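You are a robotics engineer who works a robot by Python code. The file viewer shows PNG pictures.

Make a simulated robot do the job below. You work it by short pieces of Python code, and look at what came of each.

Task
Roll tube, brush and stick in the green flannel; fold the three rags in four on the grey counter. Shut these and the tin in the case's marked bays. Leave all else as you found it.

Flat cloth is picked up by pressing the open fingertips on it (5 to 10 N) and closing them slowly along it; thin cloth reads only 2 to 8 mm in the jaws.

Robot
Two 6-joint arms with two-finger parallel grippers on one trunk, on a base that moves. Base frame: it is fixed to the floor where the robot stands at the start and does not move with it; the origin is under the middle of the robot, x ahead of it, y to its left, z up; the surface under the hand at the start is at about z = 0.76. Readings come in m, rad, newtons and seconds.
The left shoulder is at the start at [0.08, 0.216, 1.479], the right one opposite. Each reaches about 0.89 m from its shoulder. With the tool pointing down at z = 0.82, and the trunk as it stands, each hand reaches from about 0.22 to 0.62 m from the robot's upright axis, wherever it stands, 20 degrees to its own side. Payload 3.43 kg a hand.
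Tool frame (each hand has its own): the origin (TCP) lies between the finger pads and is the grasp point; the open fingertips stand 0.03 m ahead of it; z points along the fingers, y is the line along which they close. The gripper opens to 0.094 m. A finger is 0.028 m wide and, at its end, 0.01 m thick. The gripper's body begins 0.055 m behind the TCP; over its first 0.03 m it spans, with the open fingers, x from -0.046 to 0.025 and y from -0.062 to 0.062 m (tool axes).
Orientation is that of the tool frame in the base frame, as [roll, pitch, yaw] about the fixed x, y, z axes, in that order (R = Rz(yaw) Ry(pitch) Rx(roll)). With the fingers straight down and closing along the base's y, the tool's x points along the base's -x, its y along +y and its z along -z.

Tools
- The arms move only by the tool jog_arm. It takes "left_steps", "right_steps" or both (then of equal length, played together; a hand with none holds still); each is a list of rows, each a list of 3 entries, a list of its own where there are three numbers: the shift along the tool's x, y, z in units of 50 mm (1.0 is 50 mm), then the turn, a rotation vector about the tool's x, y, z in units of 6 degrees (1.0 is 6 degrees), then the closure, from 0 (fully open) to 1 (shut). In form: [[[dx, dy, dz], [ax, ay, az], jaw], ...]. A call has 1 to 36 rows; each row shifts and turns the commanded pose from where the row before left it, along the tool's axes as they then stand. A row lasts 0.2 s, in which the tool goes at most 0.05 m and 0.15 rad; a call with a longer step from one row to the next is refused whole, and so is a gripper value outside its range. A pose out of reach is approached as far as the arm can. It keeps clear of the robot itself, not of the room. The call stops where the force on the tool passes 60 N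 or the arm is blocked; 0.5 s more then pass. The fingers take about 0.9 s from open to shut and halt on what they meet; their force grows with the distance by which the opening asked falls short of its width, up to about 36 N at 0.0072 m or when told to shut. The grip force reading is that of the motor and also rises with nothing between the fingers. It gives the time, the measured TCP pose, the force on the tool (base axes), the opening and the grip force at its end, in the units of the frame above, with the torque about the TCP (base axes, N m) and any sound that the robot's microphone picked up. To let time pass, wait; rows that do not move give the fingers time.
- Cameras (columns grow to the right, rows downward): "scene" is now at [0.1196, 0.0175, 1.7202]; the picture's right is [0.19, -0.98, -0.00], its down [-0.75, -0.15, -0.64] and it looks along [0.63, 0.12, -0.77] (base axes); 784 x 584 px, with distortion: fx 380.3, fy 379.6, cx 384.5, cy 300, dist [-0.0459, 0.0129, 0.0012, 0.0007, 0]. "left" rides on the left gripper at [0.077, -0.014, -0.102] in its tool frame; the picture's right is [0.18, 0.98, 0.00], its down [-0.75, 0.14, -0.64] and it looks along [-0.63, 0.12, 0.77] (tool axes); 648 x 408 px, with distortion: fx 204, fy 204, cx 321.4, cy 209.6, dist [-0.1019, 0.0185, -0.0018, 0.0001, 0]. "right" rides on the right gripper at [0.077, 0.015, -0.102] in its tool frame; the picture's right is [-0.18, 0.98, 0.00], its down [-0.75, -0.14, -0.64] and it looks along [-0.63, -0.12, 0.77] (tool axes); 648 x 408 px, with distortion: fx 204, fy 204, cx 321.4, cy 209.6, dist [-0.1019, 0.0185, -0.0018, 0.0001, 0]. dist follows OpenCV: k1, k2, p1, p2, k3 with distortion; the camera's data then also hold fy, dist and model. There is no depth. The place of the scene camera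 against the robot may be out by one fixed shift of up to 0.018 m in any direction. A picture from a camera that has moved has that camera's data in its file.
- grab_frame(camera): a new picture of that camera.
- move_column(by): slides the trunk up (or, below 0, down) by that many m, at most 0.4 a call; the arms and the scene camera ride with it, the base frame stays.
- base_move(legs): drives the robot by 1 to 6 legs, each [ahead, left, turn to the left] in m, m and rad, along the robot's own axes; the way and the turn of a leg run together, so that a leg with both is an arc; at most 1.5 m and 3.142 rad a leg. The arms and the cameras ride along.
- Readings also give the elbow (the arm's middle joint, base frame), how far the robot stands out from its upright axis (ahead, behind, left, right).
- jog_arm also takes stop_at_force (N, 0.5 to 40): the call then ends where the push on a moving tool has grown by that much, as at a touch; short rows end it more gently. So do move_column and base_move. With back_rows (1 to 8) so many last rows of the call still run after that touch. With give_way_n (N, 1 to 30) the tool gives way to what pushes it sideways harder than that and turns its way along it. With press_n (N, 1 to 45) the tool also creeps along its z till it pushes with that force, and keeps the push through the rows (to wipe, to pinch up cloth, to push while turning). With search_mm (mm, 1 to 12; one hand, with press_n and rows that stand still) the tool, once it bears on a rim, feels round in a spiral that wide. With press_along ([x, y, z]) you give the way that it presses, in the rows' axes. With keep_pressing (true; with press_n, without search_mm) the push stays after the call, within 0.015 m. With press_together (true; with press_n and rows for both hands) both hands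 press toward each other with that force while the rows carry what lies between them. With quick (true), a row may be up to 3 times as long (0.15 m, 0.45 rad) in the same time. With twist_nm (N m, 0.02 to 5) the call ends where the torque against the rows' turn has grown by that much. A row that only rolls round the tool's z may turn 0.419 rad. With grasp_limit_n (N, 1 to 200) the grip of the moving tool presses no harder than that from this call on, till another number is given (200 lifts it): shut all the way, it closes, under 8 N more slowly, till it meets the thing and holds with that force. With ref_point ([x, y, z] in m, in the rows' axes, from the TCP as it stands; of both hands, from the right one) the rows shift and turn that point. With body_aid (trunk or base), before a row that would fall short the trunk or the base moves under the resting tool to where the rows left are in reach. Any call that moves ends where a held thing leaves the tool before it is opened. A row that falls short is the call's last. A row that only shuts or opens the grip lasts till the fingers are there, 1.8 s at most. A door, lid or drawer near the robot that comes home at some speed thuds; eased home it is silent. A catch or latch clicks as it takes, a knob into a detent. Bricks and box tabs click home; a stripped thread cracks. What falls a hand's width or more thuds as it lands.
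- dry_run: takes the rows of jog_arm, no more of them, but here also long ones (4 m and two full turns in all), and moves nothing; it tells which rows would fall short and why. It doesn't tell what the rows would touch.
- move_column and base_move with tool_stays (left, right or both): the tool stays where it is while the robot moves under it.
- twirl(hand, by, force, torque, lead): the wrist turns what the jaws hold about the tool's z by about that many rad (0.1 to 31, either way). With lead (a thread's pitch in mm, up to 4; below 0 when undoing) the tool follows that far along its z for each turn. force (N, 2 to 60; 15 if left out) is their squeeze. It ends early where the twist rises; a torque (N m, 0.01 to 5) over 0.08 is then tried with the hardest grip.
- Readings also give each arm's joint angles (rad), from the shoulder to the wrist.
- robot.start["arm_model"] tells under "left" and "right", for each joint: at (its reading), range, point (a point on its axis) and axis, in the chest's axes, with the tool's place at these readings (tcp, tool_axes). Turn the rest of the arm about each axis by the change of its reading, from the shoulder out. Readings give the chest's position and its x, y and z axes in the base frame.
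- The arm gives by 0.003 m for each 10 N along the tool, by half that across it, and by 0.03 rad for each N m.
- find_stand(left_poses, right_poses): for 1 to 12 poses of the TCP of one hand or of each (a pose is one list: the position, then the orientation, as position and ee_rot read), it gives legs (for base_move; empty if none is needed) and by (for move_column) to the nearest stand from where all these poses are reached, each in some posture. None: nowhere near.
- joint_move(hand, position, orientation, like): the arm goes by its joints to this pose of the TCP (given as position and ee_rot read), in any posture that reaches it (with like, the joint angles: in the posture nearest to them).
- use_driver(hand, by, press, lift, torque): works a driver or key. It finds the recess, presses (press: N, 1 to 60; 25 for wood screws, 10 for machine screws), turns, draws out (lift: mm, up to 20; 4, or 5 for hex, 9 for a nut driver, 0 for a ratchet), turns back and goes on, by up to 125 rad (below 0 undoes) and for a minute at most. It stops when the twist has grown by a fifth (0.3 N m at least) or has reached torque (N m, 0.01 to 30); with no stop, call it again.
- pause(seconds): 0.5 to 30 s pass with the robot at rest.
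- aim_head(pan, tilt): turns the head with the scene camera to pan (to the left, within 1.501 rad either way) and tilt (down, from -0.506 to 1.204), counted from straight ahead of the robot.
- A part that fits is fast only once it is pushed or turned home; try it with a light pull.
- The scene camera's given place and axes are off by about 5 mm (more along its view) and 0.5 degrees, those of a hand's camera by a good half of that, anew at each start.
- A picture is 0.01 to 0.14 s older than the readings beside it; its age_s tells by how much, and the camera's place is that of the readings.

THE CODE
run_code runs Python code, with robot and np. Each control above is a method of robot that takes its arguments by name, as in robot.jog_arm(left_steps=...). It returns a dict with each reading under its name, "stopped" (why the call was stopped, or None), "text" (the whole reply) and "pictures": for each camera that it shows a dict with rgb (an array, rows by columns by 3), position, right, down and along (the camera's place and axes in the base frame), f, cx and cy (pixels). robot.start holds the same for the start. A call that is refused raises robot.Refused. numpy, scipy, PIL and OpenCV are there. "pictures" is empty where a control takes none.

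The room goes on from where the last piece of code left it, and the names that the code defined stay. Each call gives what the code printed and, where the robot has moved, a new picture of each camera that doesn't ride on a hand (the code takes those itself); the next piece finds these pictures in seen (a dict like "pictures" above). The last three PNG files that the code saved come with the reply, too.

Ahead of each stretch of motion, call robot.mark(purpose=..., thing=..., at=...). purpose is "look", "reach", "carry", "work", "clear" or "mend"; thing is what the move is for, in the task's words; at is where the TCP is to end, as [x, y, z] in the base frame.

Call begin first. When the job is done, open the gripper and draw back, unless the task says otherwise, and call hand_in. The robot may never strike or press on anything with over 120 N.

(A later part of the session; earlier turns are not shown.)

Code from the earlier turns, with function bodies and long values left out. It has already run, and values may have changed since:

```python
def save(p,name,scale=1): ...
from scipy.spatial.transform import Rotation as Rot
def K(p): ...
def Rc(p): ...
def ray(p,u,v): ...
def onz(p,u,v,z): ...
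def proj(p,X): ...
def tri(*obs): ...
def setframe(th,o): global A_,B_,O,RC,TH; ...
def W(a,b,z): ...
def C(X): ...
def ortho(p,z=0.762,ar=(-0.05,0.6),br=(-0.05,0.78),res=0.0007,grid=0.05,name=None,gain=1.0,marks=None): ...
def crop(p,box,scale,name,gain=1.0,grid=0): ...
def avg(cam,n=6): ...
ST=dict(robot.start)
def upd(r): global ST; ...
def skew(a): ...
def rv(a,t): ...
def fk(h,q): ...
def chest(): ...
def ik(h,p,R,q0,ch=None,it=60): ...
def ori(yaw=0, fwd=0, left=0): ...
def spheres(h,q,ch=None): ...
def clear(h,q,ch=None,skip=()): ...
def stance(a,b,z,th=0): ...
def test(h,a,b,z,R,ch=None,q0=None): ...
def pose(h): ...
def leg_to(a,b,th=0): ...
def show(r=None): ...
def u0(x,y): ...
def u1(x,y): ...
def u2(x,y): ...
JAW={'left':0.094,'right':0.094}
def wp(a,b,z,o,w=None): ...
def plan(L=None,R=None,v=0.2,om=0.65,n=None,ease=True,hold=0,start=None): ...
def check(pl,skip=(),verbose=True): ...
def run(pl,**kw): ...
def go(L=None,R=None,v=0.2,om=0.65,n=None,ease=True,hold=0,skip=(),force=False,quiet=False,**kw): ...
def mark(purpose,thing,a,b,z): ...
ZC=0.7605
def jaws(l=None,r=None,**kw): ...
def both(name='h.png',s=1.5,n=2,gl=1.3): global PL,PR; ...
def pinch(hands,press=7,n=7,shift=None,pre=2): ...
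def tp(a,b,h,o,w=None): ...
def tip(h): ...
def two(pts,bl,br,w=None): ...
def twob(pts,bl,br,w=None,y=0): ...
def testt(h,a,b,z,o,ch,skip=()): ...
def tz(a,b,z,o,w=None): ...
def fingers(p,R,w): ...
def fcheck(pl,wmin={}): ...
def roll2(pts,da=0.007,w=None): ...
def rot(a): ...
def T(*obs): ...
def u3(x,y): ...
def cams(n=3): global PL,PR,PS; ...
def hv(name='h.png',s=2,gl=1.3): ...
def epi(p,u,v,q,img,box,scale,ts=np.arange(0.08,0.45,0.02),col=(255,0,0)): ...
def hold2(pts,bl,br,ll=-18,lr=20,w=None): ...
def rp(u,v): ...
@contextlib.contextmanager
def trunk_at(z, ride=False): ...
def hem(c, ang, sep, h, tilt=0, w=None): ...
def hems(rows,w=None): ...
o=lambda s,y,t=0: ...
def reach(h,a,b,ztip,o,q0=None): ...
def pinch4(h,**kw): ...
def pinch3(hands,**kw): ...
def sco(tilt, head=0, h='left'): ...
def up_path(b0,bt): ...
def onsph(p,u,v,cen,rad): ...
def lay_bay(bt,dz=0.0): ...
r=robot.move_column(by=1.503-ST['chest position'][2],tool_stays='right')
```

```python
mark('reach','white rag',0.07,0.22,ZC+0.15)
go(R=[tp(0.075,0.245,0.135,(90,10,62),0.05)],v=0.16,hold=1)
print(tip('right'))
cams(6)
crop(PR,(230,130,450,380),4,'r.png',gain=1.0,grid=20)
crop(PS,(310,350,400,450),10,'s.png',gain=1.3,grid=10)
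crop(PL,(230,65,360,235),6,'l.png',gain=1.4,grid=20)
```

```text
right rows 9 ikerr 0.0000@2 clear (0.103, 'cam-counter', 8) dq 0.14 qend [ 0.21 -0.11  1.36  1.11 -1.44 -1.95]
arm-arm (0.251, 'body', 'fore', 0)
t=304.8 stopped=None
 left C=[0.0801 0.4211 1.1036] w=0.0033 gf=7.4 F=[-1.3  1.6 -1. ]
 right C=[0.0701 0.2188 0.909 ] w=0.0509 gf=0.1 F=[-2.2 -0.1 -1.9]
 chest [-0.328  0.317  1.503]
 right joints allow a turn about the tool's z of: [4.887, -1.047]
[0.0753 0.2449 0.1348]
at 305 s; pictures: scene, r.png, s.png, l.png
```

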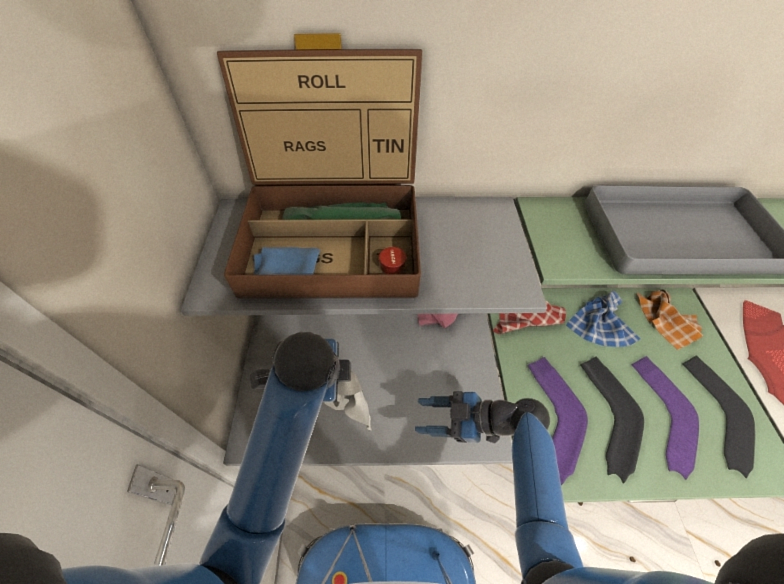

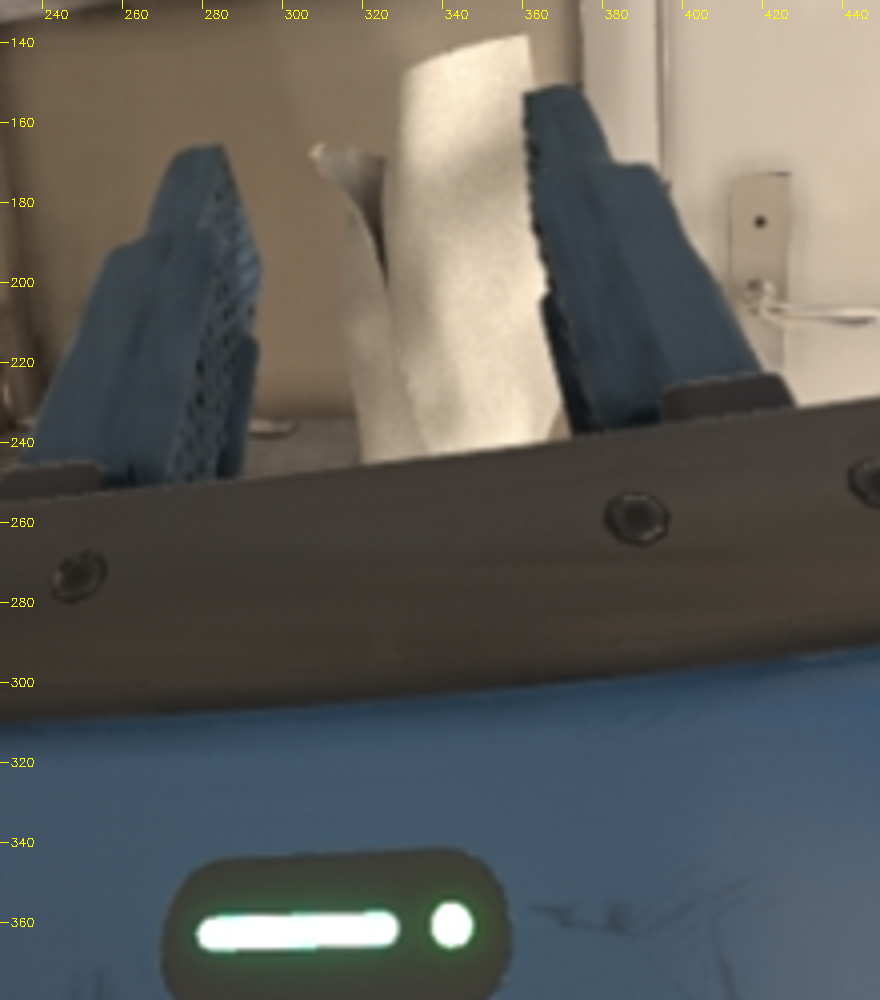

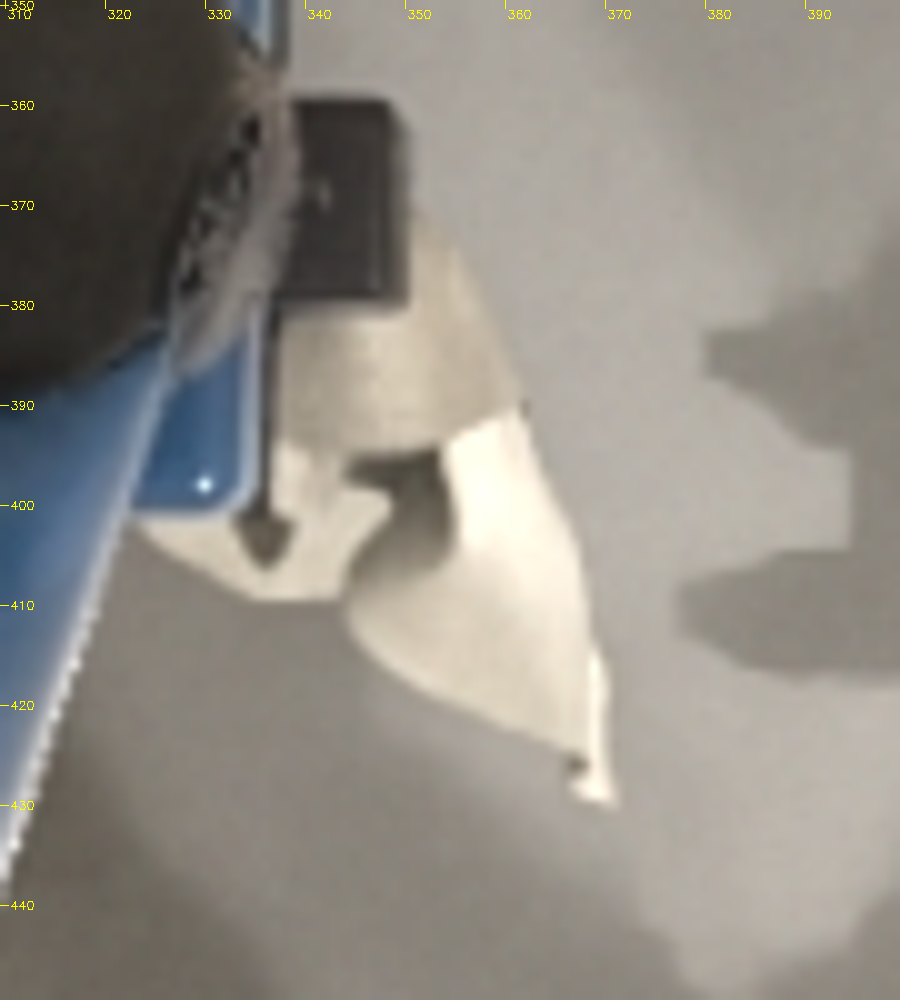

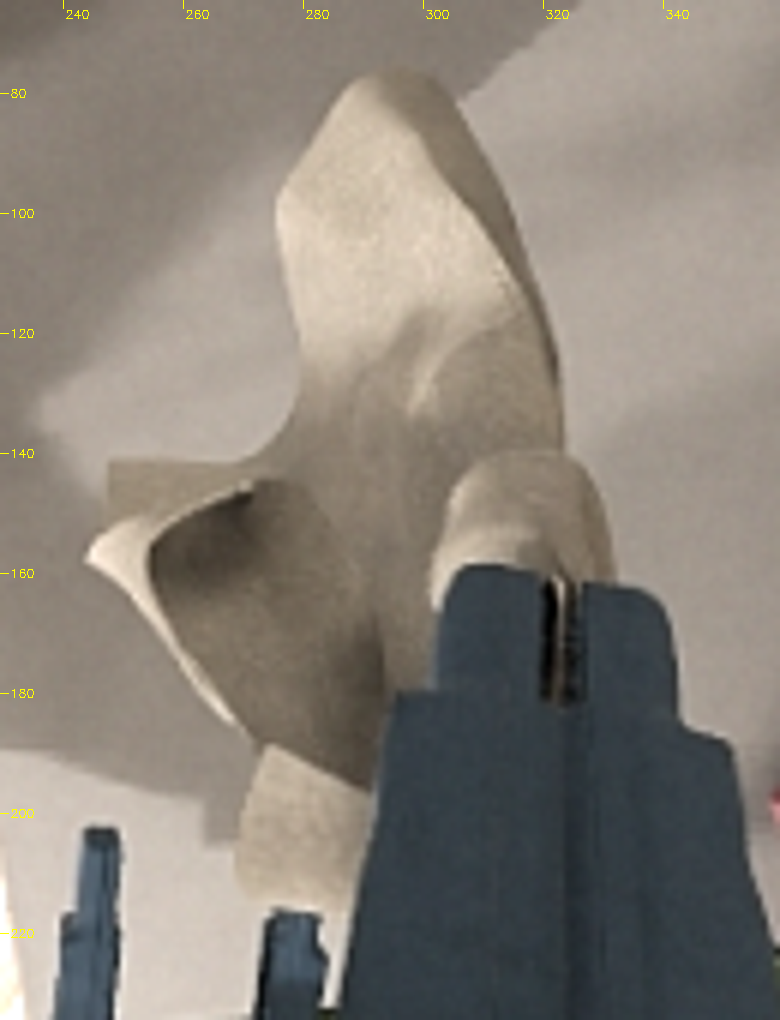

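```python
print('A',T((PR,361,139),(PS,371,430)),T((PR,361,139),(PL,247,142)),T((PR,361,139),(PL,244,157)))
print('B',T((PR,307,167),(PL,295,77)),T((PR,307,167),(PL,275,98)))
print('C',T((PR,330,147),(PL,274,188)),T((PR,330,147),(PS,369,415)))
for nm,uv in [('c1',(247,142)),('c2',(244,157)),('c3',(274,188)),('c4',(269,212)),('lobe',(295,77))]:
    print(nm)
    for h in (0.0,0.04,0.08,0.12,0.16,0.2):
        X=onz(PL,*uv,ZC+h); print('   ',h,C(X).round(3)[:2],proj(PS,X).round(0),proj(PR,X).round(0))
```

```text
A (array([0.049, 0.348, 0.1  ]), [0.0006, 0.0006]) (array([0.05 , 0.352, 0.099]), [0.0004, 0.0004]) (array([0.046, 0.326, 0.102]), [0.0027, 0.0027])
B (array([0.132, 0.452, 0.122]), [0.0196, 0.0196]) (array([0.114, 0.419, 0.121]), [0.0271, 0.0271])
C (array([0.084, 0.272, 0.115]), [0.0113, 0.0113]) (array([0.085, 0.353, 0.104]), [0.0031, 0.0031])
c1
    0.0 [0.054 0.309] [[388. 440.]] [[348.  28.]]
    0.04 [0.052 0.326] [[381. 436.]] [[354.  78.]]
    0.08 [0.05  0.344] [[373. 432.]] [[360. 121.]]
    0.12 [0.048 0.361] [[365. 427.]] [[364. 157.]]
    0.16 [0.046 0.379] [[356. 423.]] [[367. 187.]]
    0.2 [0.044 0.396] [[346. 418.]] [[369. 212.]]
c2
    0.0 [0.047 0.273] [[402. 443.]] [[352.  -1.]]
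    0.04 [0.045 0.294] [[394. 439.]] [[359.  64.]]
    0.08 [0.044 0.315] [[385. 434.]] [[364. 115.]]
    0.12 [0.043 0.336] [[376. 430.]] [[368. 156.]]
    0.16 [0.041 0.356] [[366. 425.]] [[370. 189.]]
    0.2 [0.04  0.377] [[355. 420.]] [[372. 216.]]
c3
    0.0 [0.117 0.185] [[435. 415.]] [[ 164. -132.]]
    0.04 [0.109 0.214] [[426. 413.]] [[241.  26.]]
    0.08 [0.102 0.243] [[415. 410.]] [[280. 105.]]
    0.12 [0.094 0.272] [[404. 408.]] [[307. 159.]]
    0.16 [0.086 0.301] [[392. 405.]] [[326. 198.]]
    0.2 [0.078 0.33 ] [[379. 402.]] [[340. 226.]]
c4
    0.0 [0.106 0.103] [[467. 419.]] [[-10000. -10000.]]
    0.04 [0.099 0.139] [[456. 417.]] [[-10000. -10000.]]
    0.08 [0.093 0.176] [[444. 414.]] [[231.  61.]]
    0.12 [0.086 0.212] [[430. 411.]] [[290. 158.]]
    0.16 [0.079 0.249] [[416. 408.]] [[321. 209.]]
    0.2 [0.072 0.285] [[400. 405.]] [[339. 240.]]
lobe
    0.0 [0.144 0.443] [[337. 405.]] [[303.  89.]]
    0.04 [0.134 0.448] [[333. 403.]] [[312. 114.]]
    0.08 [0.123 0.453] [[329. 401.]] [[320. 138.]]
    0.12 [0.113 0.458] [[324. 400.]] [[328. 161.]]
    0.16 [0.103 0.463] [[319. 397.]] [[336. 183.]]
    0.2 [0.093 0.469] [[314. 395.]] [[343. 204.]]
at 305 s; pictures: none, as the robot has not moved
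```

```python
mark('work','white rag',0.055,0.43,ZC+0.35)
go(L=[tp(0.062,0.43,0.325,(-15,20,0))],v=0.14,om=0.6,hold=4)
cams(6)
crop(PR,(230,110,450,260),5,'r.png',gain=1.0,grid=20)
crop(PS,(300,350,400,470),8,'s.png',gain=1.3,grid=10)
crop(PL,(210,45,420,255),5,'l.png',gain=1.3,grid=20)
```

```text
left rows 16 ikerr 0.0001@10 clear (0.096, 'body-shelf', 0) dq 0.12 qend [-0.42 -0.16  2.39 -0.15 -1.91  0.08]
arm-arm (0.249, 'body', 'body', 4)
t=308.1 stopped=None
 left C=[0.0522 0.4291 1.1141] w=0.0032 gf=7.6 F=[1.1 2.  0.1]
 right C=[0.0699 0.2188 0.9089] w=0.0509 gf=0.0 F=[-2.2 -0.1 -2. ]
 chest [-0.328  0.316  1.503]
 left joints allow a turn about the tool's z of: [2.967, -2.793]
at 309 s; pictures: scene, r.png, s.png, l.png
```

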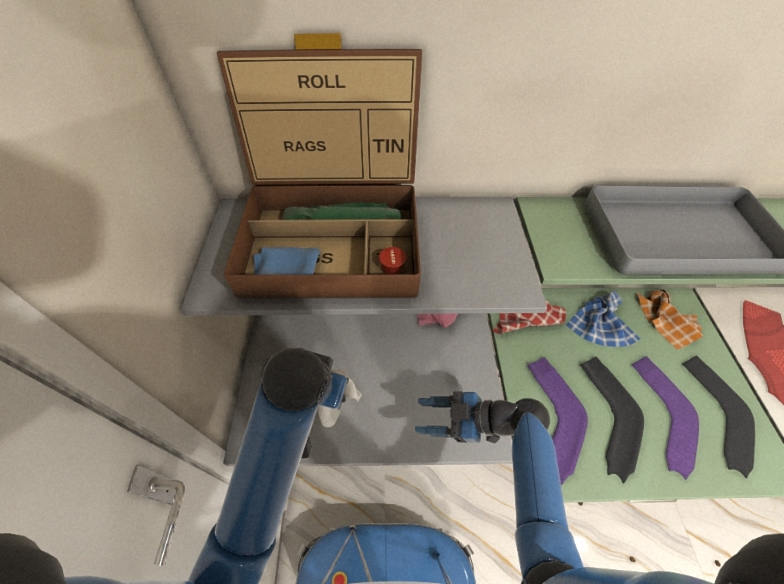

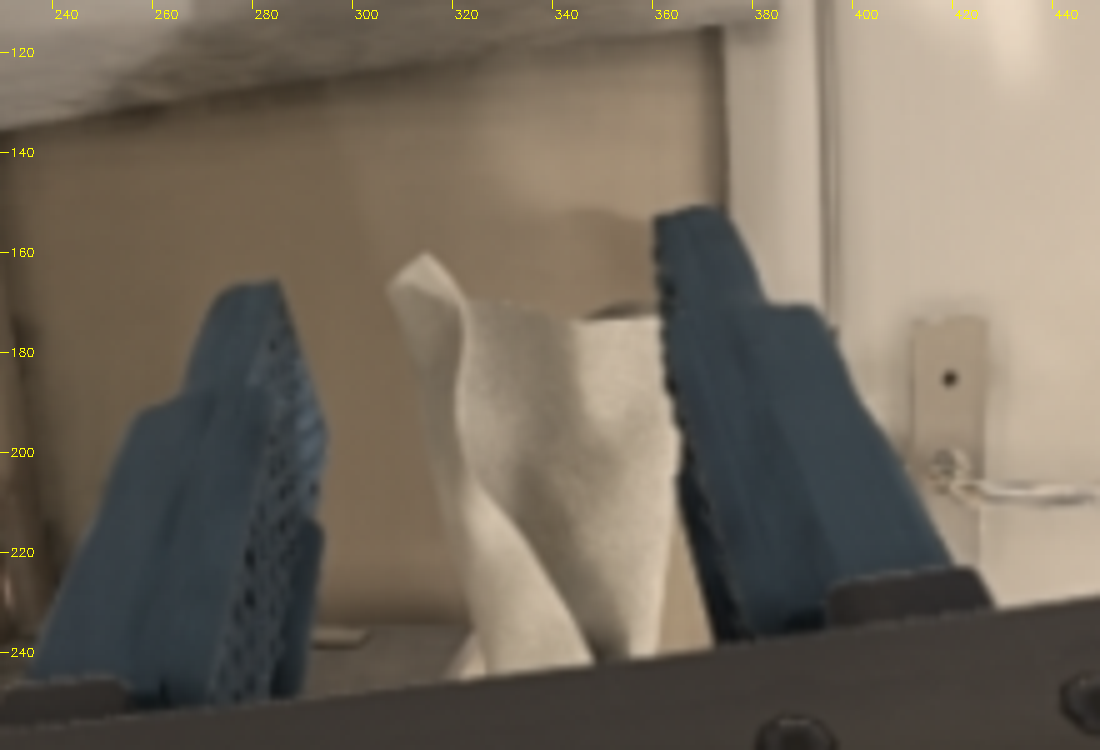

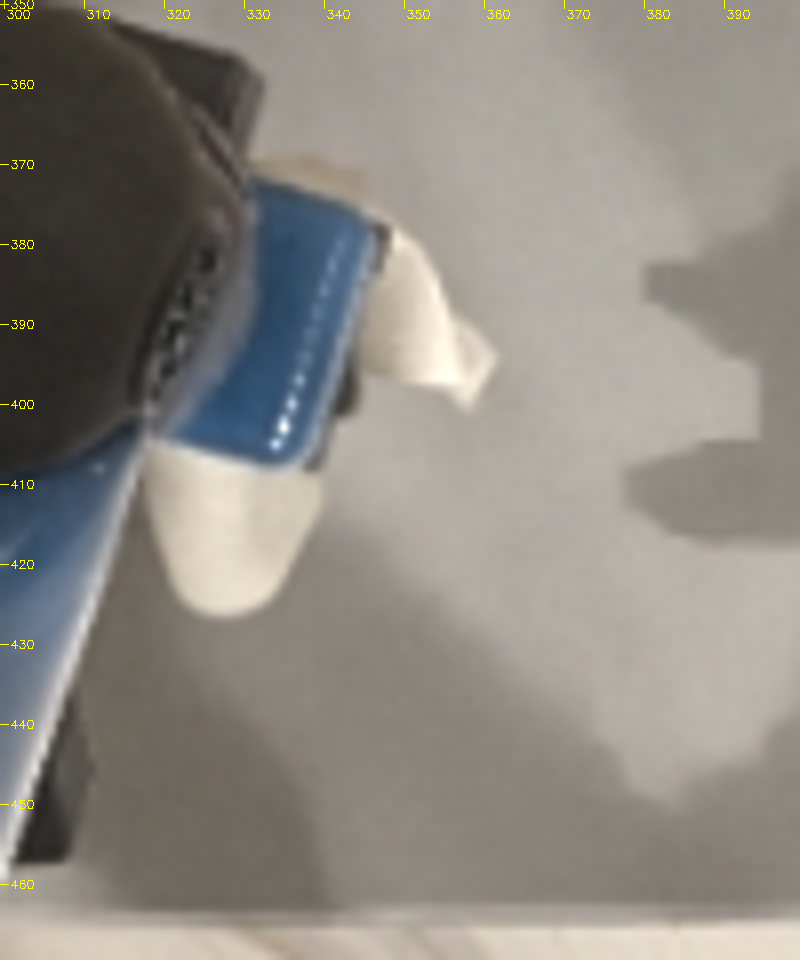

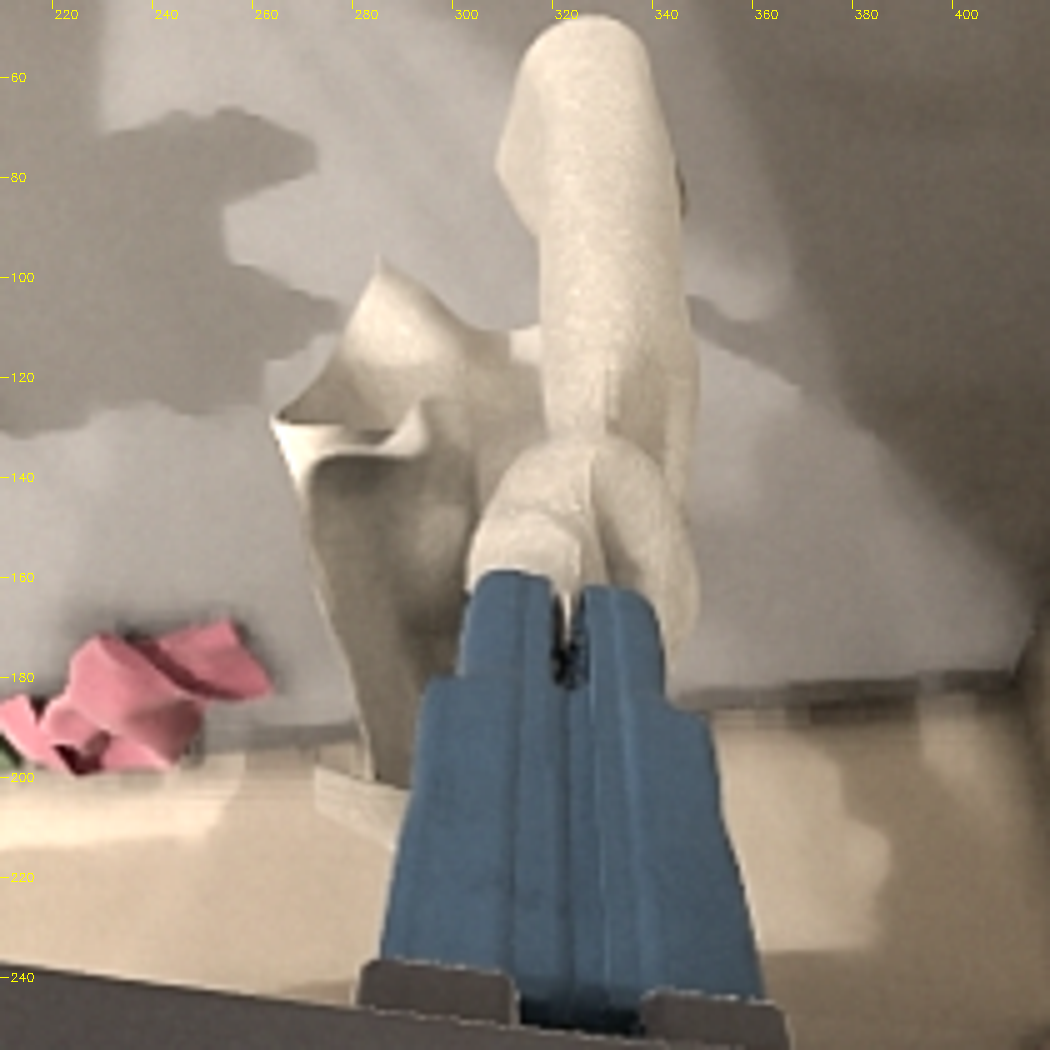

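```python
print('A',T((PR,315,160),(PS,358,401)),T((PR,315,160),(PL,285.5,96)))
print('A2',T((PR,307,167),(PS,361.5,394)),T((PR,307,167),(PL,264,128.5)),T((PR,307,167),(PL,302,109)))
print('A3',T((PR,322.5,170),(PL,264,128.5)),T((PR,322.5,170),(PL,294,124)),T((PR,322,190),(PL,264,128.5)),T((PR,324,206),(PL,294,124)))
for nm,uv in [('c1',(264,128.5)),('c2',(294,124)),('c3',(272,198)),('c4',(312,110))]:
    print(nm)
    for h in (0.10,0.14,0.18,0.22,0.26):
        X=onz(PL,*uv,ZC+h); print('   ',h,C(X).round(3)[:2],proj(PS,X).round(0),proj(PR,X).round(0))
crop(PR,(295,150,365,230),12,'r.png',gain=1.2,grid=10)
```

```text
A (array([0.113, 0.378, 0.117]), [0.0023, 0.0023]) (array([0.115, 0.376, 0.118]), [0.0005, 0.0005])
A2 (array([0.125, 0.371, 0.127]), [0.0006, 0.0006]) (array([0.132, 0.341, 0.138]), [0.0186, 0.0186]) (array([0.134, 0.398, 0.127]), [0.0006, 0.0006])
A3 (array([0.118, 0.346, 0.147]), [0.0243, 0.0243]) (array([0.124, 0.39 , 0.144]), [0.0187, 0.0187]) (array([0.114, 0.35 , 0.168]), [0.0153, 0.0153]) (array([0.113, 0.393, 0.188]), [0.0016, 0.0016])
c1
    0.1 [0.182 0.318] [[384. 376.]] [[247. 150.]]
    0.14 [0.153 0.333] [[378. 380.]] [[279. 180.]]
    0.18 [0.123 0.347] [[371. 386.]] [[307. 208.]]
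    0.22 [0.094 0.362] [[363. 391.]] [[333. 233.]]
    0.26 [0.064 0.376] [[354. 398.]] [[356. 255.]]
c2
    0.1 [0.179 0.376] [[361. 377.]] [[272. 151.]]
    0.14 [0.15  0.383] [[356. 382.]] [[295. 177.]]
    0.18 [0.121 0.391] [[351. 386.]] [[317. 202.]]
    0.22 [0.092 0.398] [[346. 392.]] [[339. 225.]]
    0.26 [0.063 0.405] [[339. 398.]] [[358. 247.]]
c3
    0.1 [0.413 0.267] [[402. 300.]] [[ 87. 170.]]
    0.14 [0.355 0.288] [[395. 309.]] [[136. 194.]]
    0.18 [0.297 0.309] [[388. 320.]] [[184. 217.]]
    0.22 [0.239 0.33 ] [[379. 332.]] [[231. 240.]]
    0.26 [0.181 0.35 ] [[369. 345.]] [[277. 260.]]
c4
    0.1 [0.154 0.412] [[346. 387.]] [[296. 151.]]
    0.14 [0.128 0.415] [[342. 390.]] [[315. 175.]]
    0.18 [0.102 0.418] [[338. 394.]] [[333. 198.]]
    0.22 [0.076 0.421] [[334. 399.]] [[350. 221.]]
    0.26 [0.05  0.424] [[330. 404.]] [[367. 243.]]
at 309 s; pictures: r.png
```

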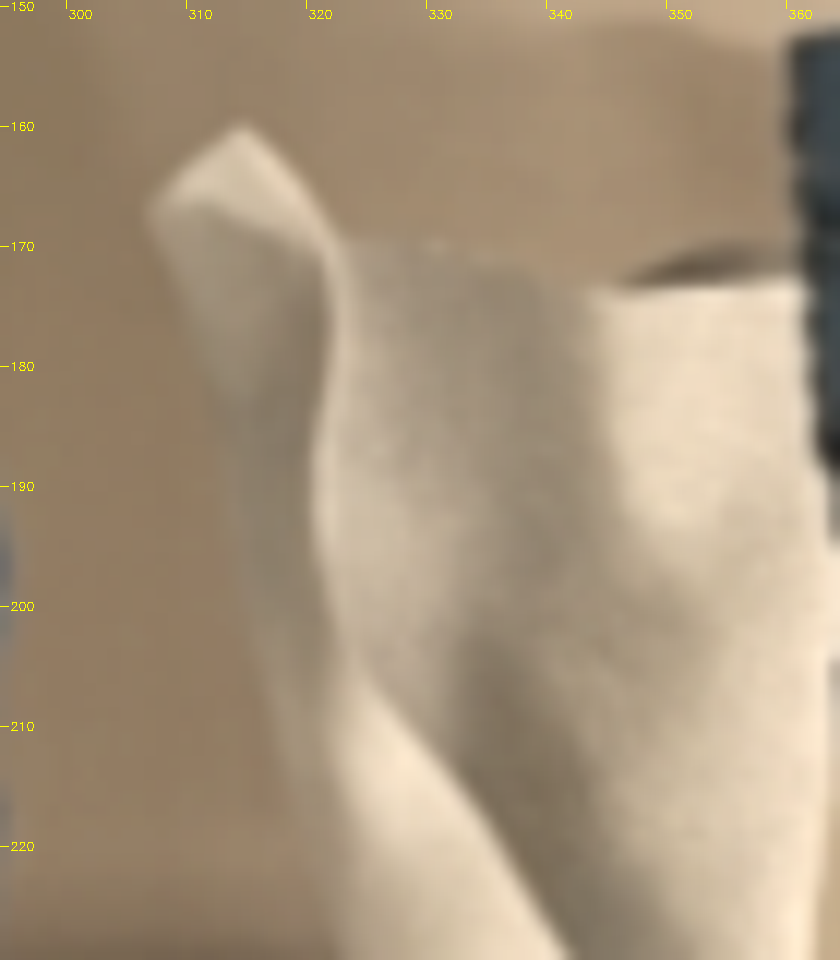

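```python
def hd(o,head): return Rot.from_euler('z',head,degrees=True).as_matrix()@ori(*o)
Og=hd((90,0,65),-25)
mark('reach','white rag',0.114,0.375,ZC+0.142)
go(R=[tp(0.094,0.325,0.142,hd((90,2,64),-20),0.042),tp(0.110,0.368,0.137,Og,0.04),tp(0.125,0.400,0.129,Og,0.04)],v=0.11,hold=1)
cams(3)
crop(PR,(250,100,420,250),6,'r.png',gain=1.1,grid=20)
crop(PL,(210,45,420,255),4,'l.png',gain=1.3,grid=20)
```

```text
right rows 10 ikerr 0.0000@7 clear (0.09, 'cam-counter', 9) dq 0.12 qend [-0.36 -0.05  1.24  1.33 -0.71 -1.65]
arm-arm (0.179, 'body', 'body', 8)
t=311.0 stopped=None
 left C=[0.0517 0.4301 1.1137] w=0.0032 gf=7.0 F=[0.7 0.4 0.8]
 right C=[0.1133 0.3756 0.9014] w=0.0399 gf=0.1 F=[-4.3 -1.5 -2.7]
 chest [-0.327  0.317  1.503]
 right joints allow a turn about the tool's z of: [4.538, -1.222]
at 311 s; pictures: scene, r.png, l.png
```

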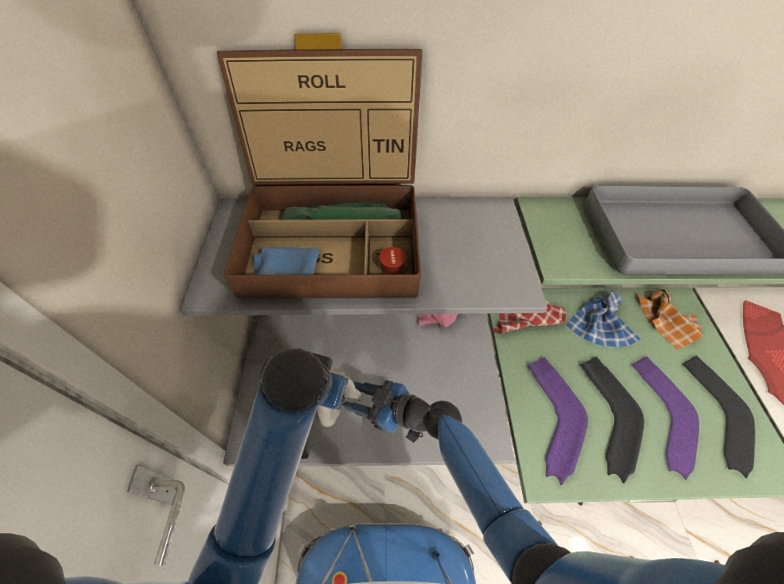

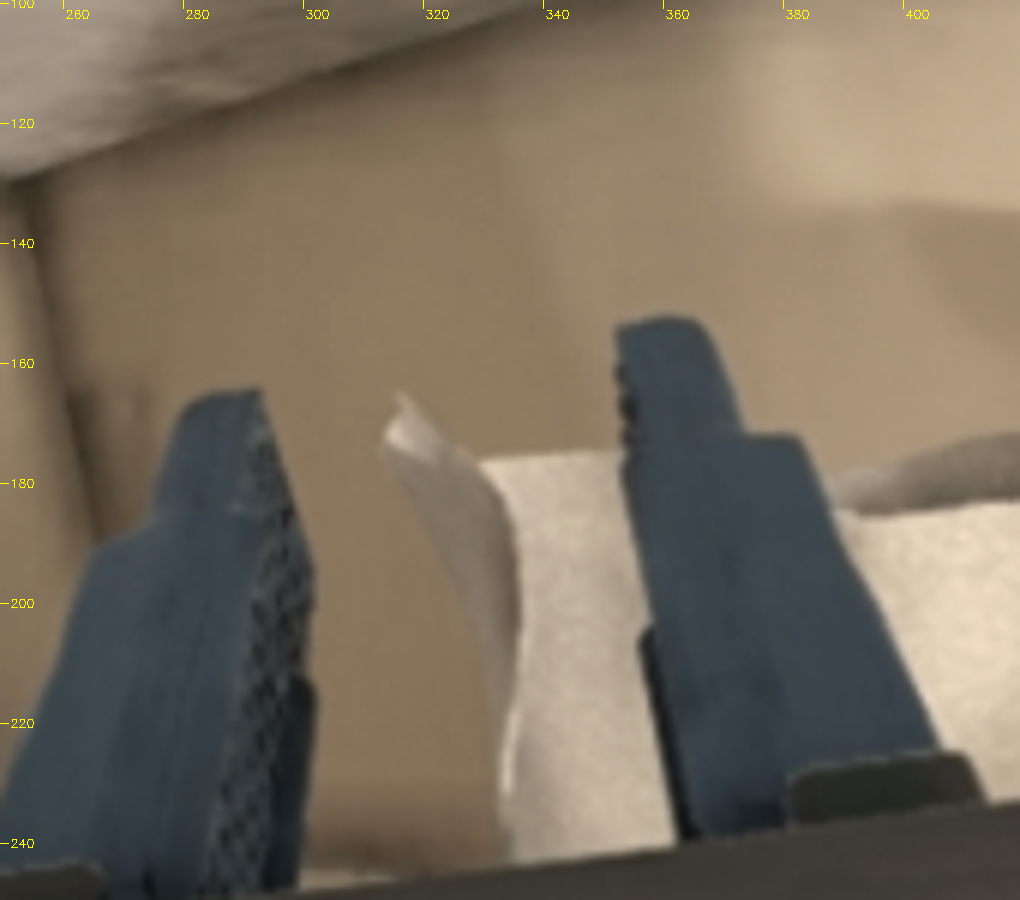

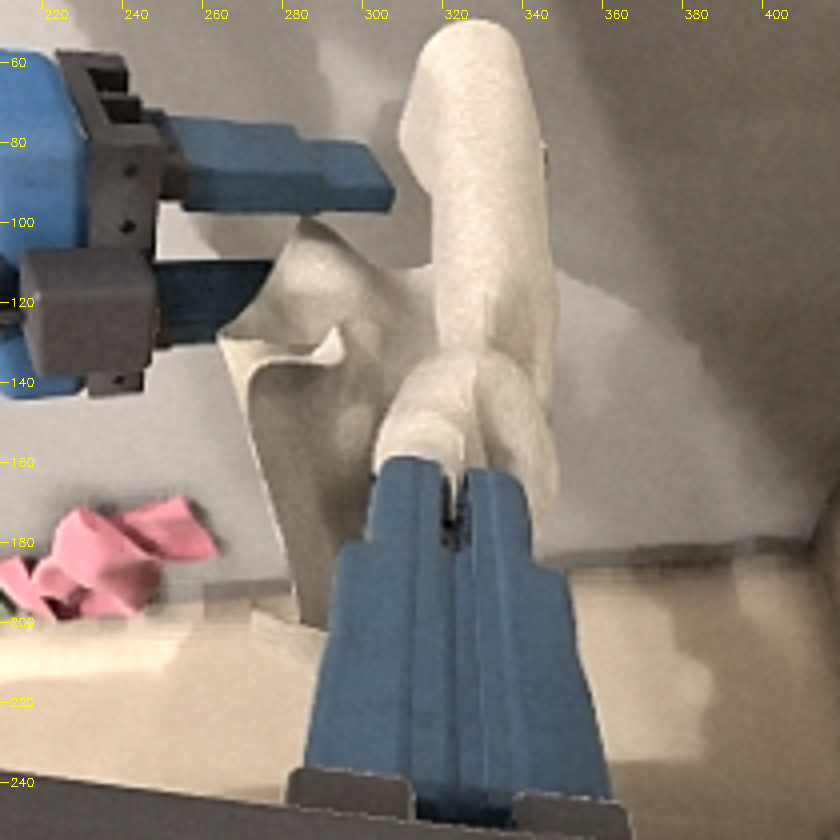

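```python
jaws(r=0.0); show()
if ST['right_gripper_width']>0.0005:
    mark('work','white rag',0.07,0.24,ZC+0.30)
    go(L=[tp(0.07,0.43,0.30,(-45,19,0)),tp(0.08,0.425,0.262,(-85,18,-5))],R=[tp(0.105,0.315,0.18,hd((90,6,48),-12)),tp(0.08,0.25,0.275,(90,17,18))],v=0.13,hold=2)
    cams(4); hv()
    crop(PS,(290,340,450,470),7,'s.png',gain=1.3,grid=10)
```

```text
t=312.0 stopped=None
 left C=[0.0517 0.4299 1.1137] w=0.0032 gf=7.3 F=[0.7 0.4 0.8]
 right C=[0.1134 0.3755 0.9019] w=0.0056 gf=36.8 F=[-5.1 -0.  -1. ]
 chest [-0.327  0.316  1.503]
 right joints allow a turn about the tool's z of: [4.538, -1.222]
left rows 13 ikerr 0.0000@11 clear (0.085, 'body-shelf', 10) dq 0.13 qend [-0.33 -0.19  2.21 -0.02 -1.69 -1.15]
right rows 13 ikerr 0.0001@2 clear (0.067, 'body-shelf', 7) dq 0.16 qend [-0.3  -0.18  2.22  0.2  -1.65 -1.17]
arm-arm (0.104, 'body', 'body', 8)
t=315.1 stopped=None
 left C=[0.0713 0.4272 1.0514] w=0.0031 gf=7.5 F=[0.1 1.4 2.5]
 right C=[0.0723 0.2407 1.0628] w=0.0056 gf=35.0 F=[-1.5  1.  -2.8]
 chest [-0.328  0.316  1.503]
 left joints allow a turn about the tool's z of: [1.745, -4.014]
 right joints allow a turn about the tool's z of: [4.189, -1.745]
at 316 s; pictures: scene, h.png, s.png
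```

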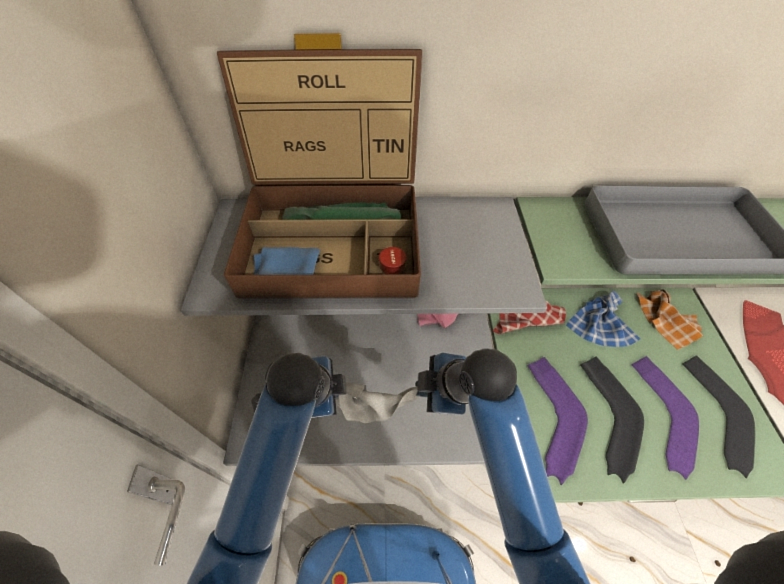

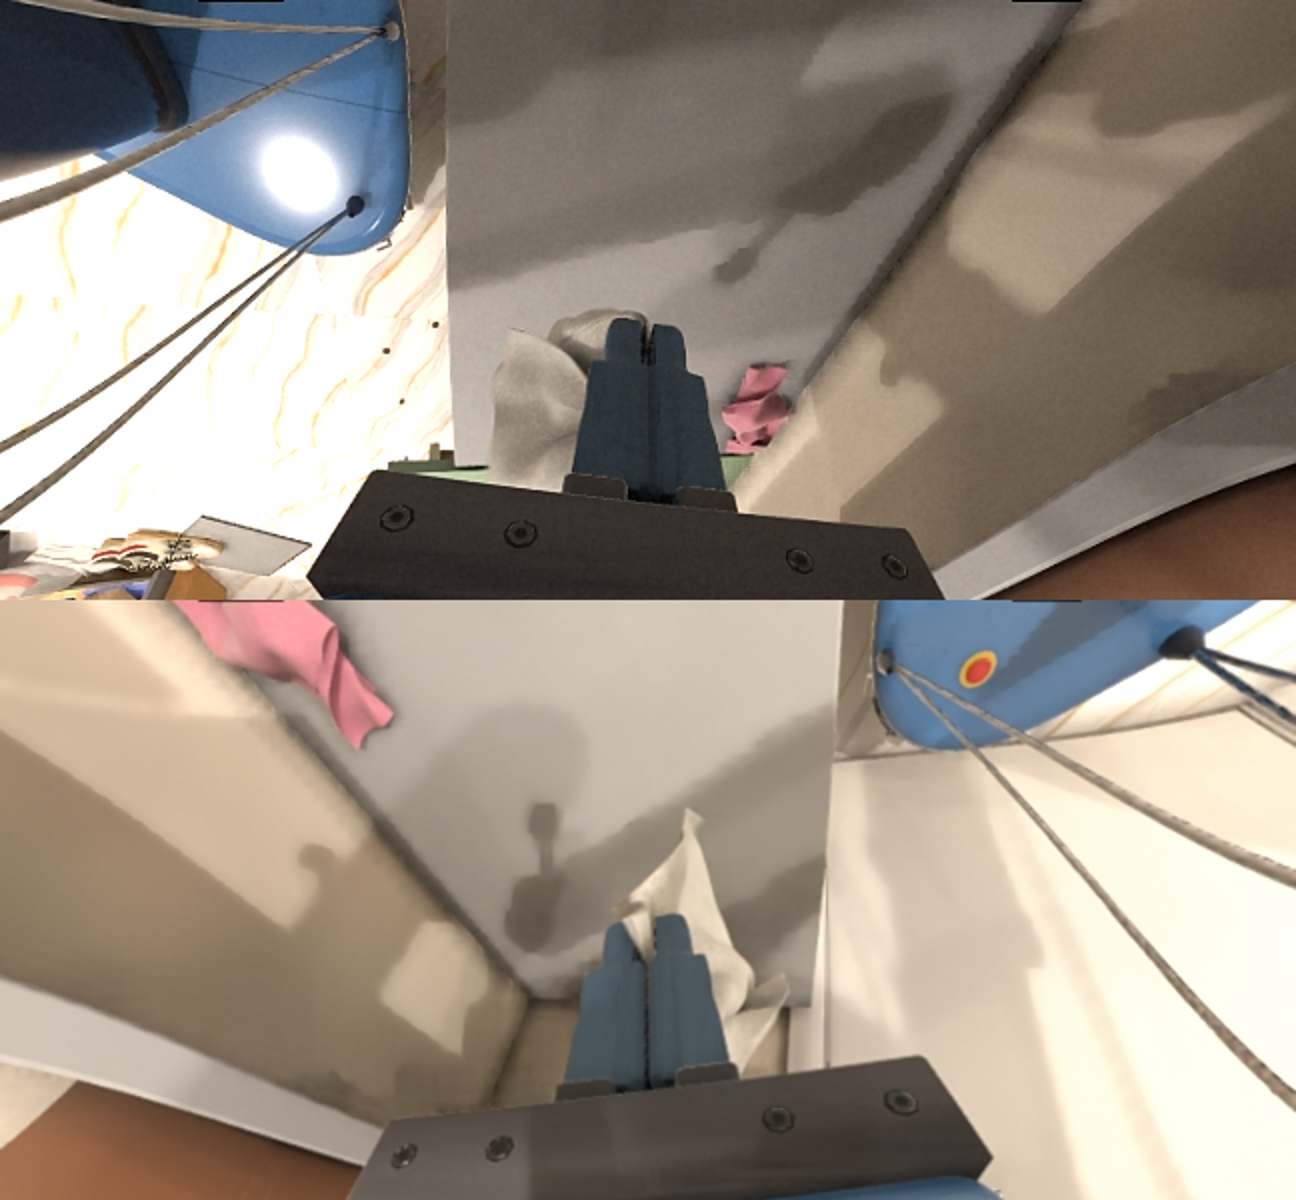

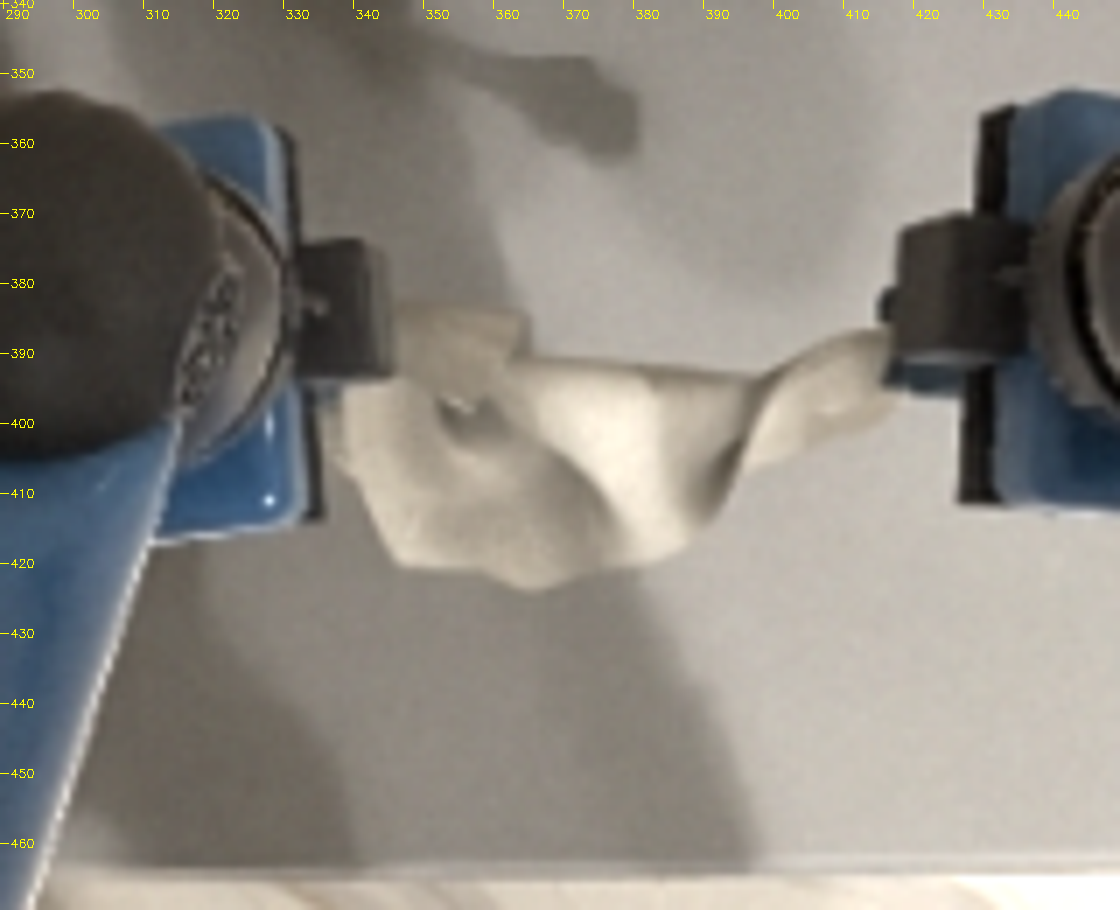

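```python
crop(PR,(280,95,410,245),6,'r0.png',gain=1.0,grid=20)
mark('work','white rag',0.07,0.21,ZC+0.36)
go(L=[tp(0.08,0.418,0.255,(-88,18,-8),0.03),tp(0.078,0.43,0.235,(-90,15,-22),0.05),tp(0.075,0.43,0.17,(-90,10,-50),0.05)],
   R=[tp(0.08,0.248,0.28,(90,17,16)),tp(0.08,0.23,0.31,(90,19,8)),tp(0.08,0.215,0.335,(90,22,0))],v=0.1,hold=4)
print(tip('left'),tip('right'),C(ST['left_elbow']))
cams(5); hv()
crop(PS,(370,340,480,470),7,'s.png',gain=1.2,grid=10)
```

```text
left rows 12 ikerr 0.0000@3 clear (0.046, 'fore-handle', 8) dq 0.16 qend [ 0.26 -0.16  1.66  0.88 -1.55 -1.79]
right rows 12 ikerr 0.0000@8 clear (0.084, 'body-shelf', 0) dq 0.08 qend [-0.44 -0.11  2.37 -0.17 -1.91 -1.21]
arm-arm (0.112, 'body', 'body', 0)
t=318.1 stopped=None
 left C=[0.0696 0.4526 0.9496] w=0.0496 gf=0.1 F=[2.9 0.3 2.2]
 right C=[0.0686 0.2158 1.1232] w=0.0058 gf=35.8 F=[-2.7  0.  -1. ]
 chest [-0.328  0.317  1.503]
 left joints allow a turn about the tool's z of: [1.222, -4.712]
 right joints allow a turn about the tool's z of: [4.189, -1.745]
[0.0747 0.4299 0.1701] [0.0798 0.2159 0.3349] [-0.26926802  0.5266258   1.14      ]
at 319 s; pictures: scene, r0.png, h.png, s.png
```

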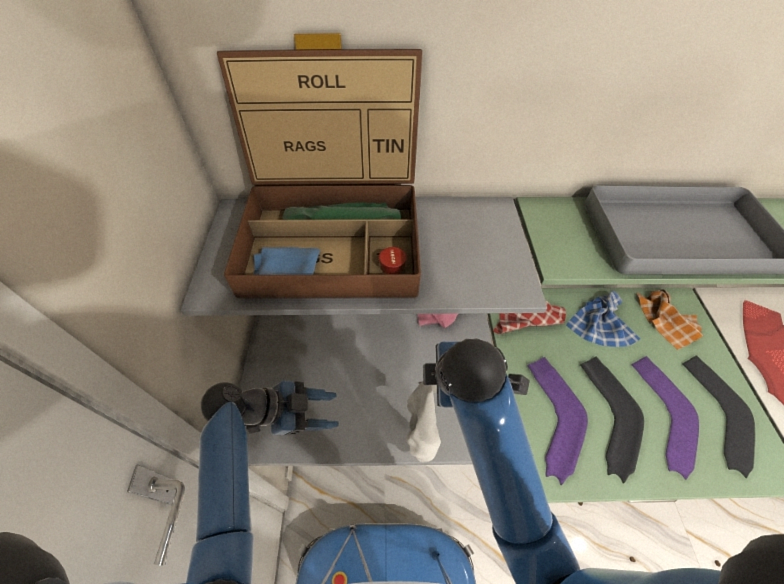

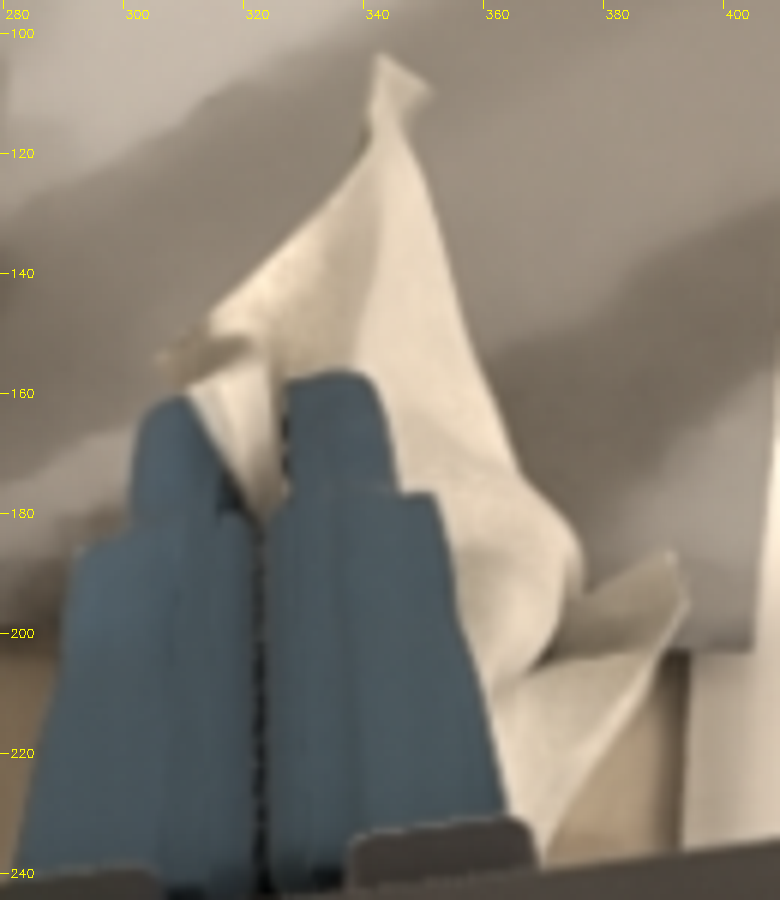

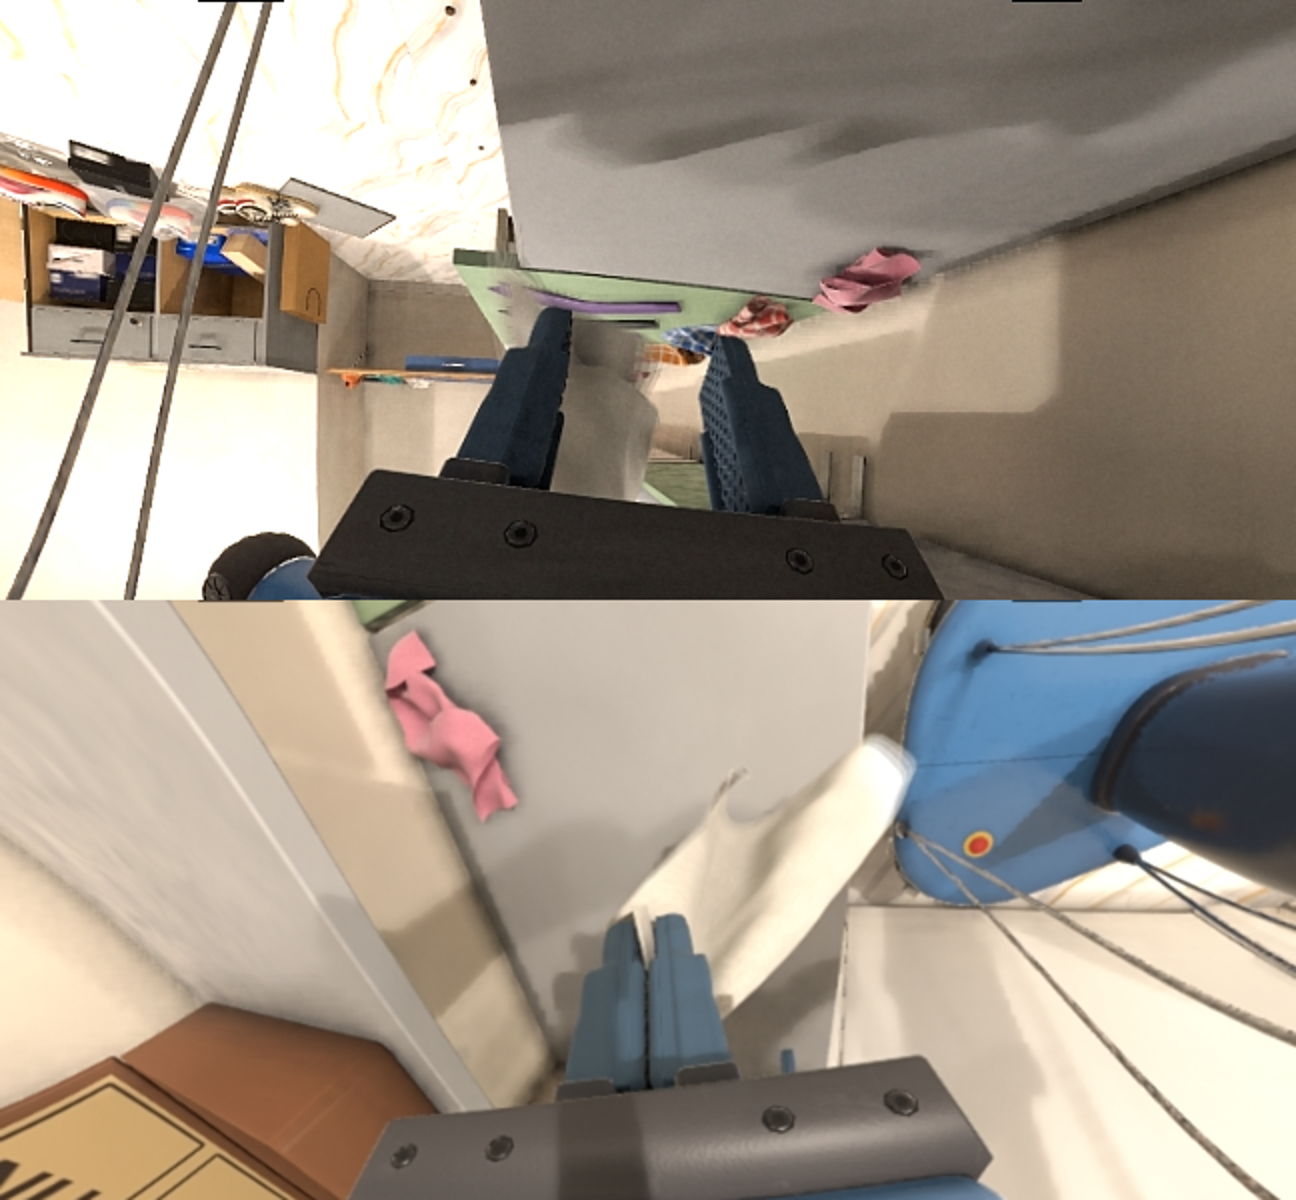

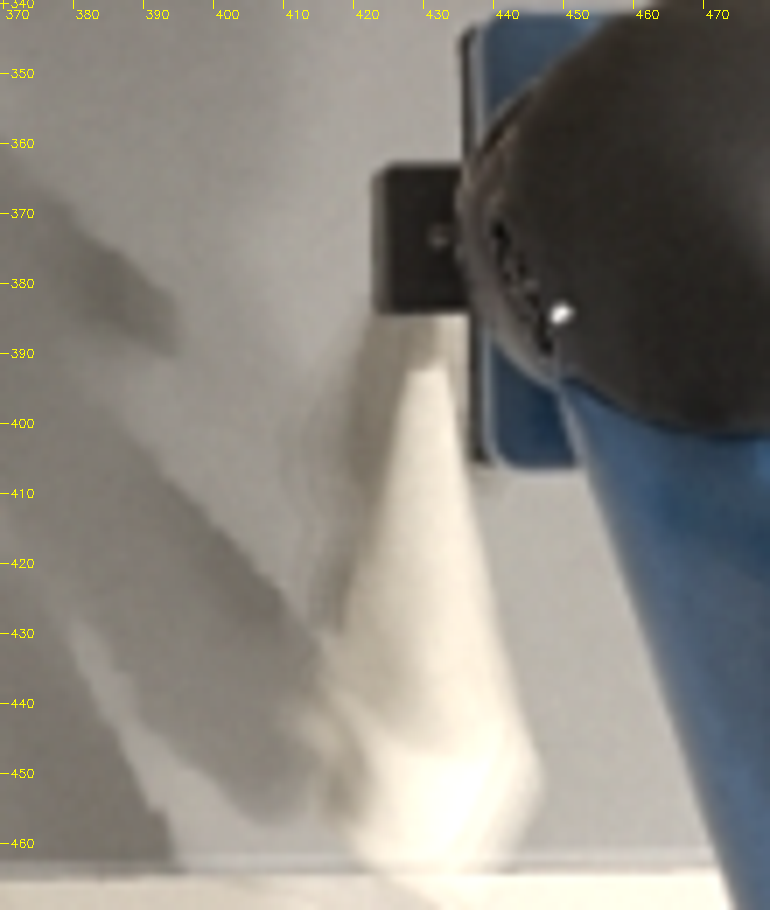

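```python
r=robot.pause(seconds=2.0); upd(r)
cams(4)
crop(PL,(230,105,370,255),7,'l.png',gain=1.5,grid=20)
crop(PR,(290,55,470,225),6,'r.png',gain=0.95,grid=20)
crop(PS,(380,350,470,480),7,'s.png',gain=1.0,grid=10)
```

```text
at 324 s; pictures: scene, l.png, r.png, s.png
```

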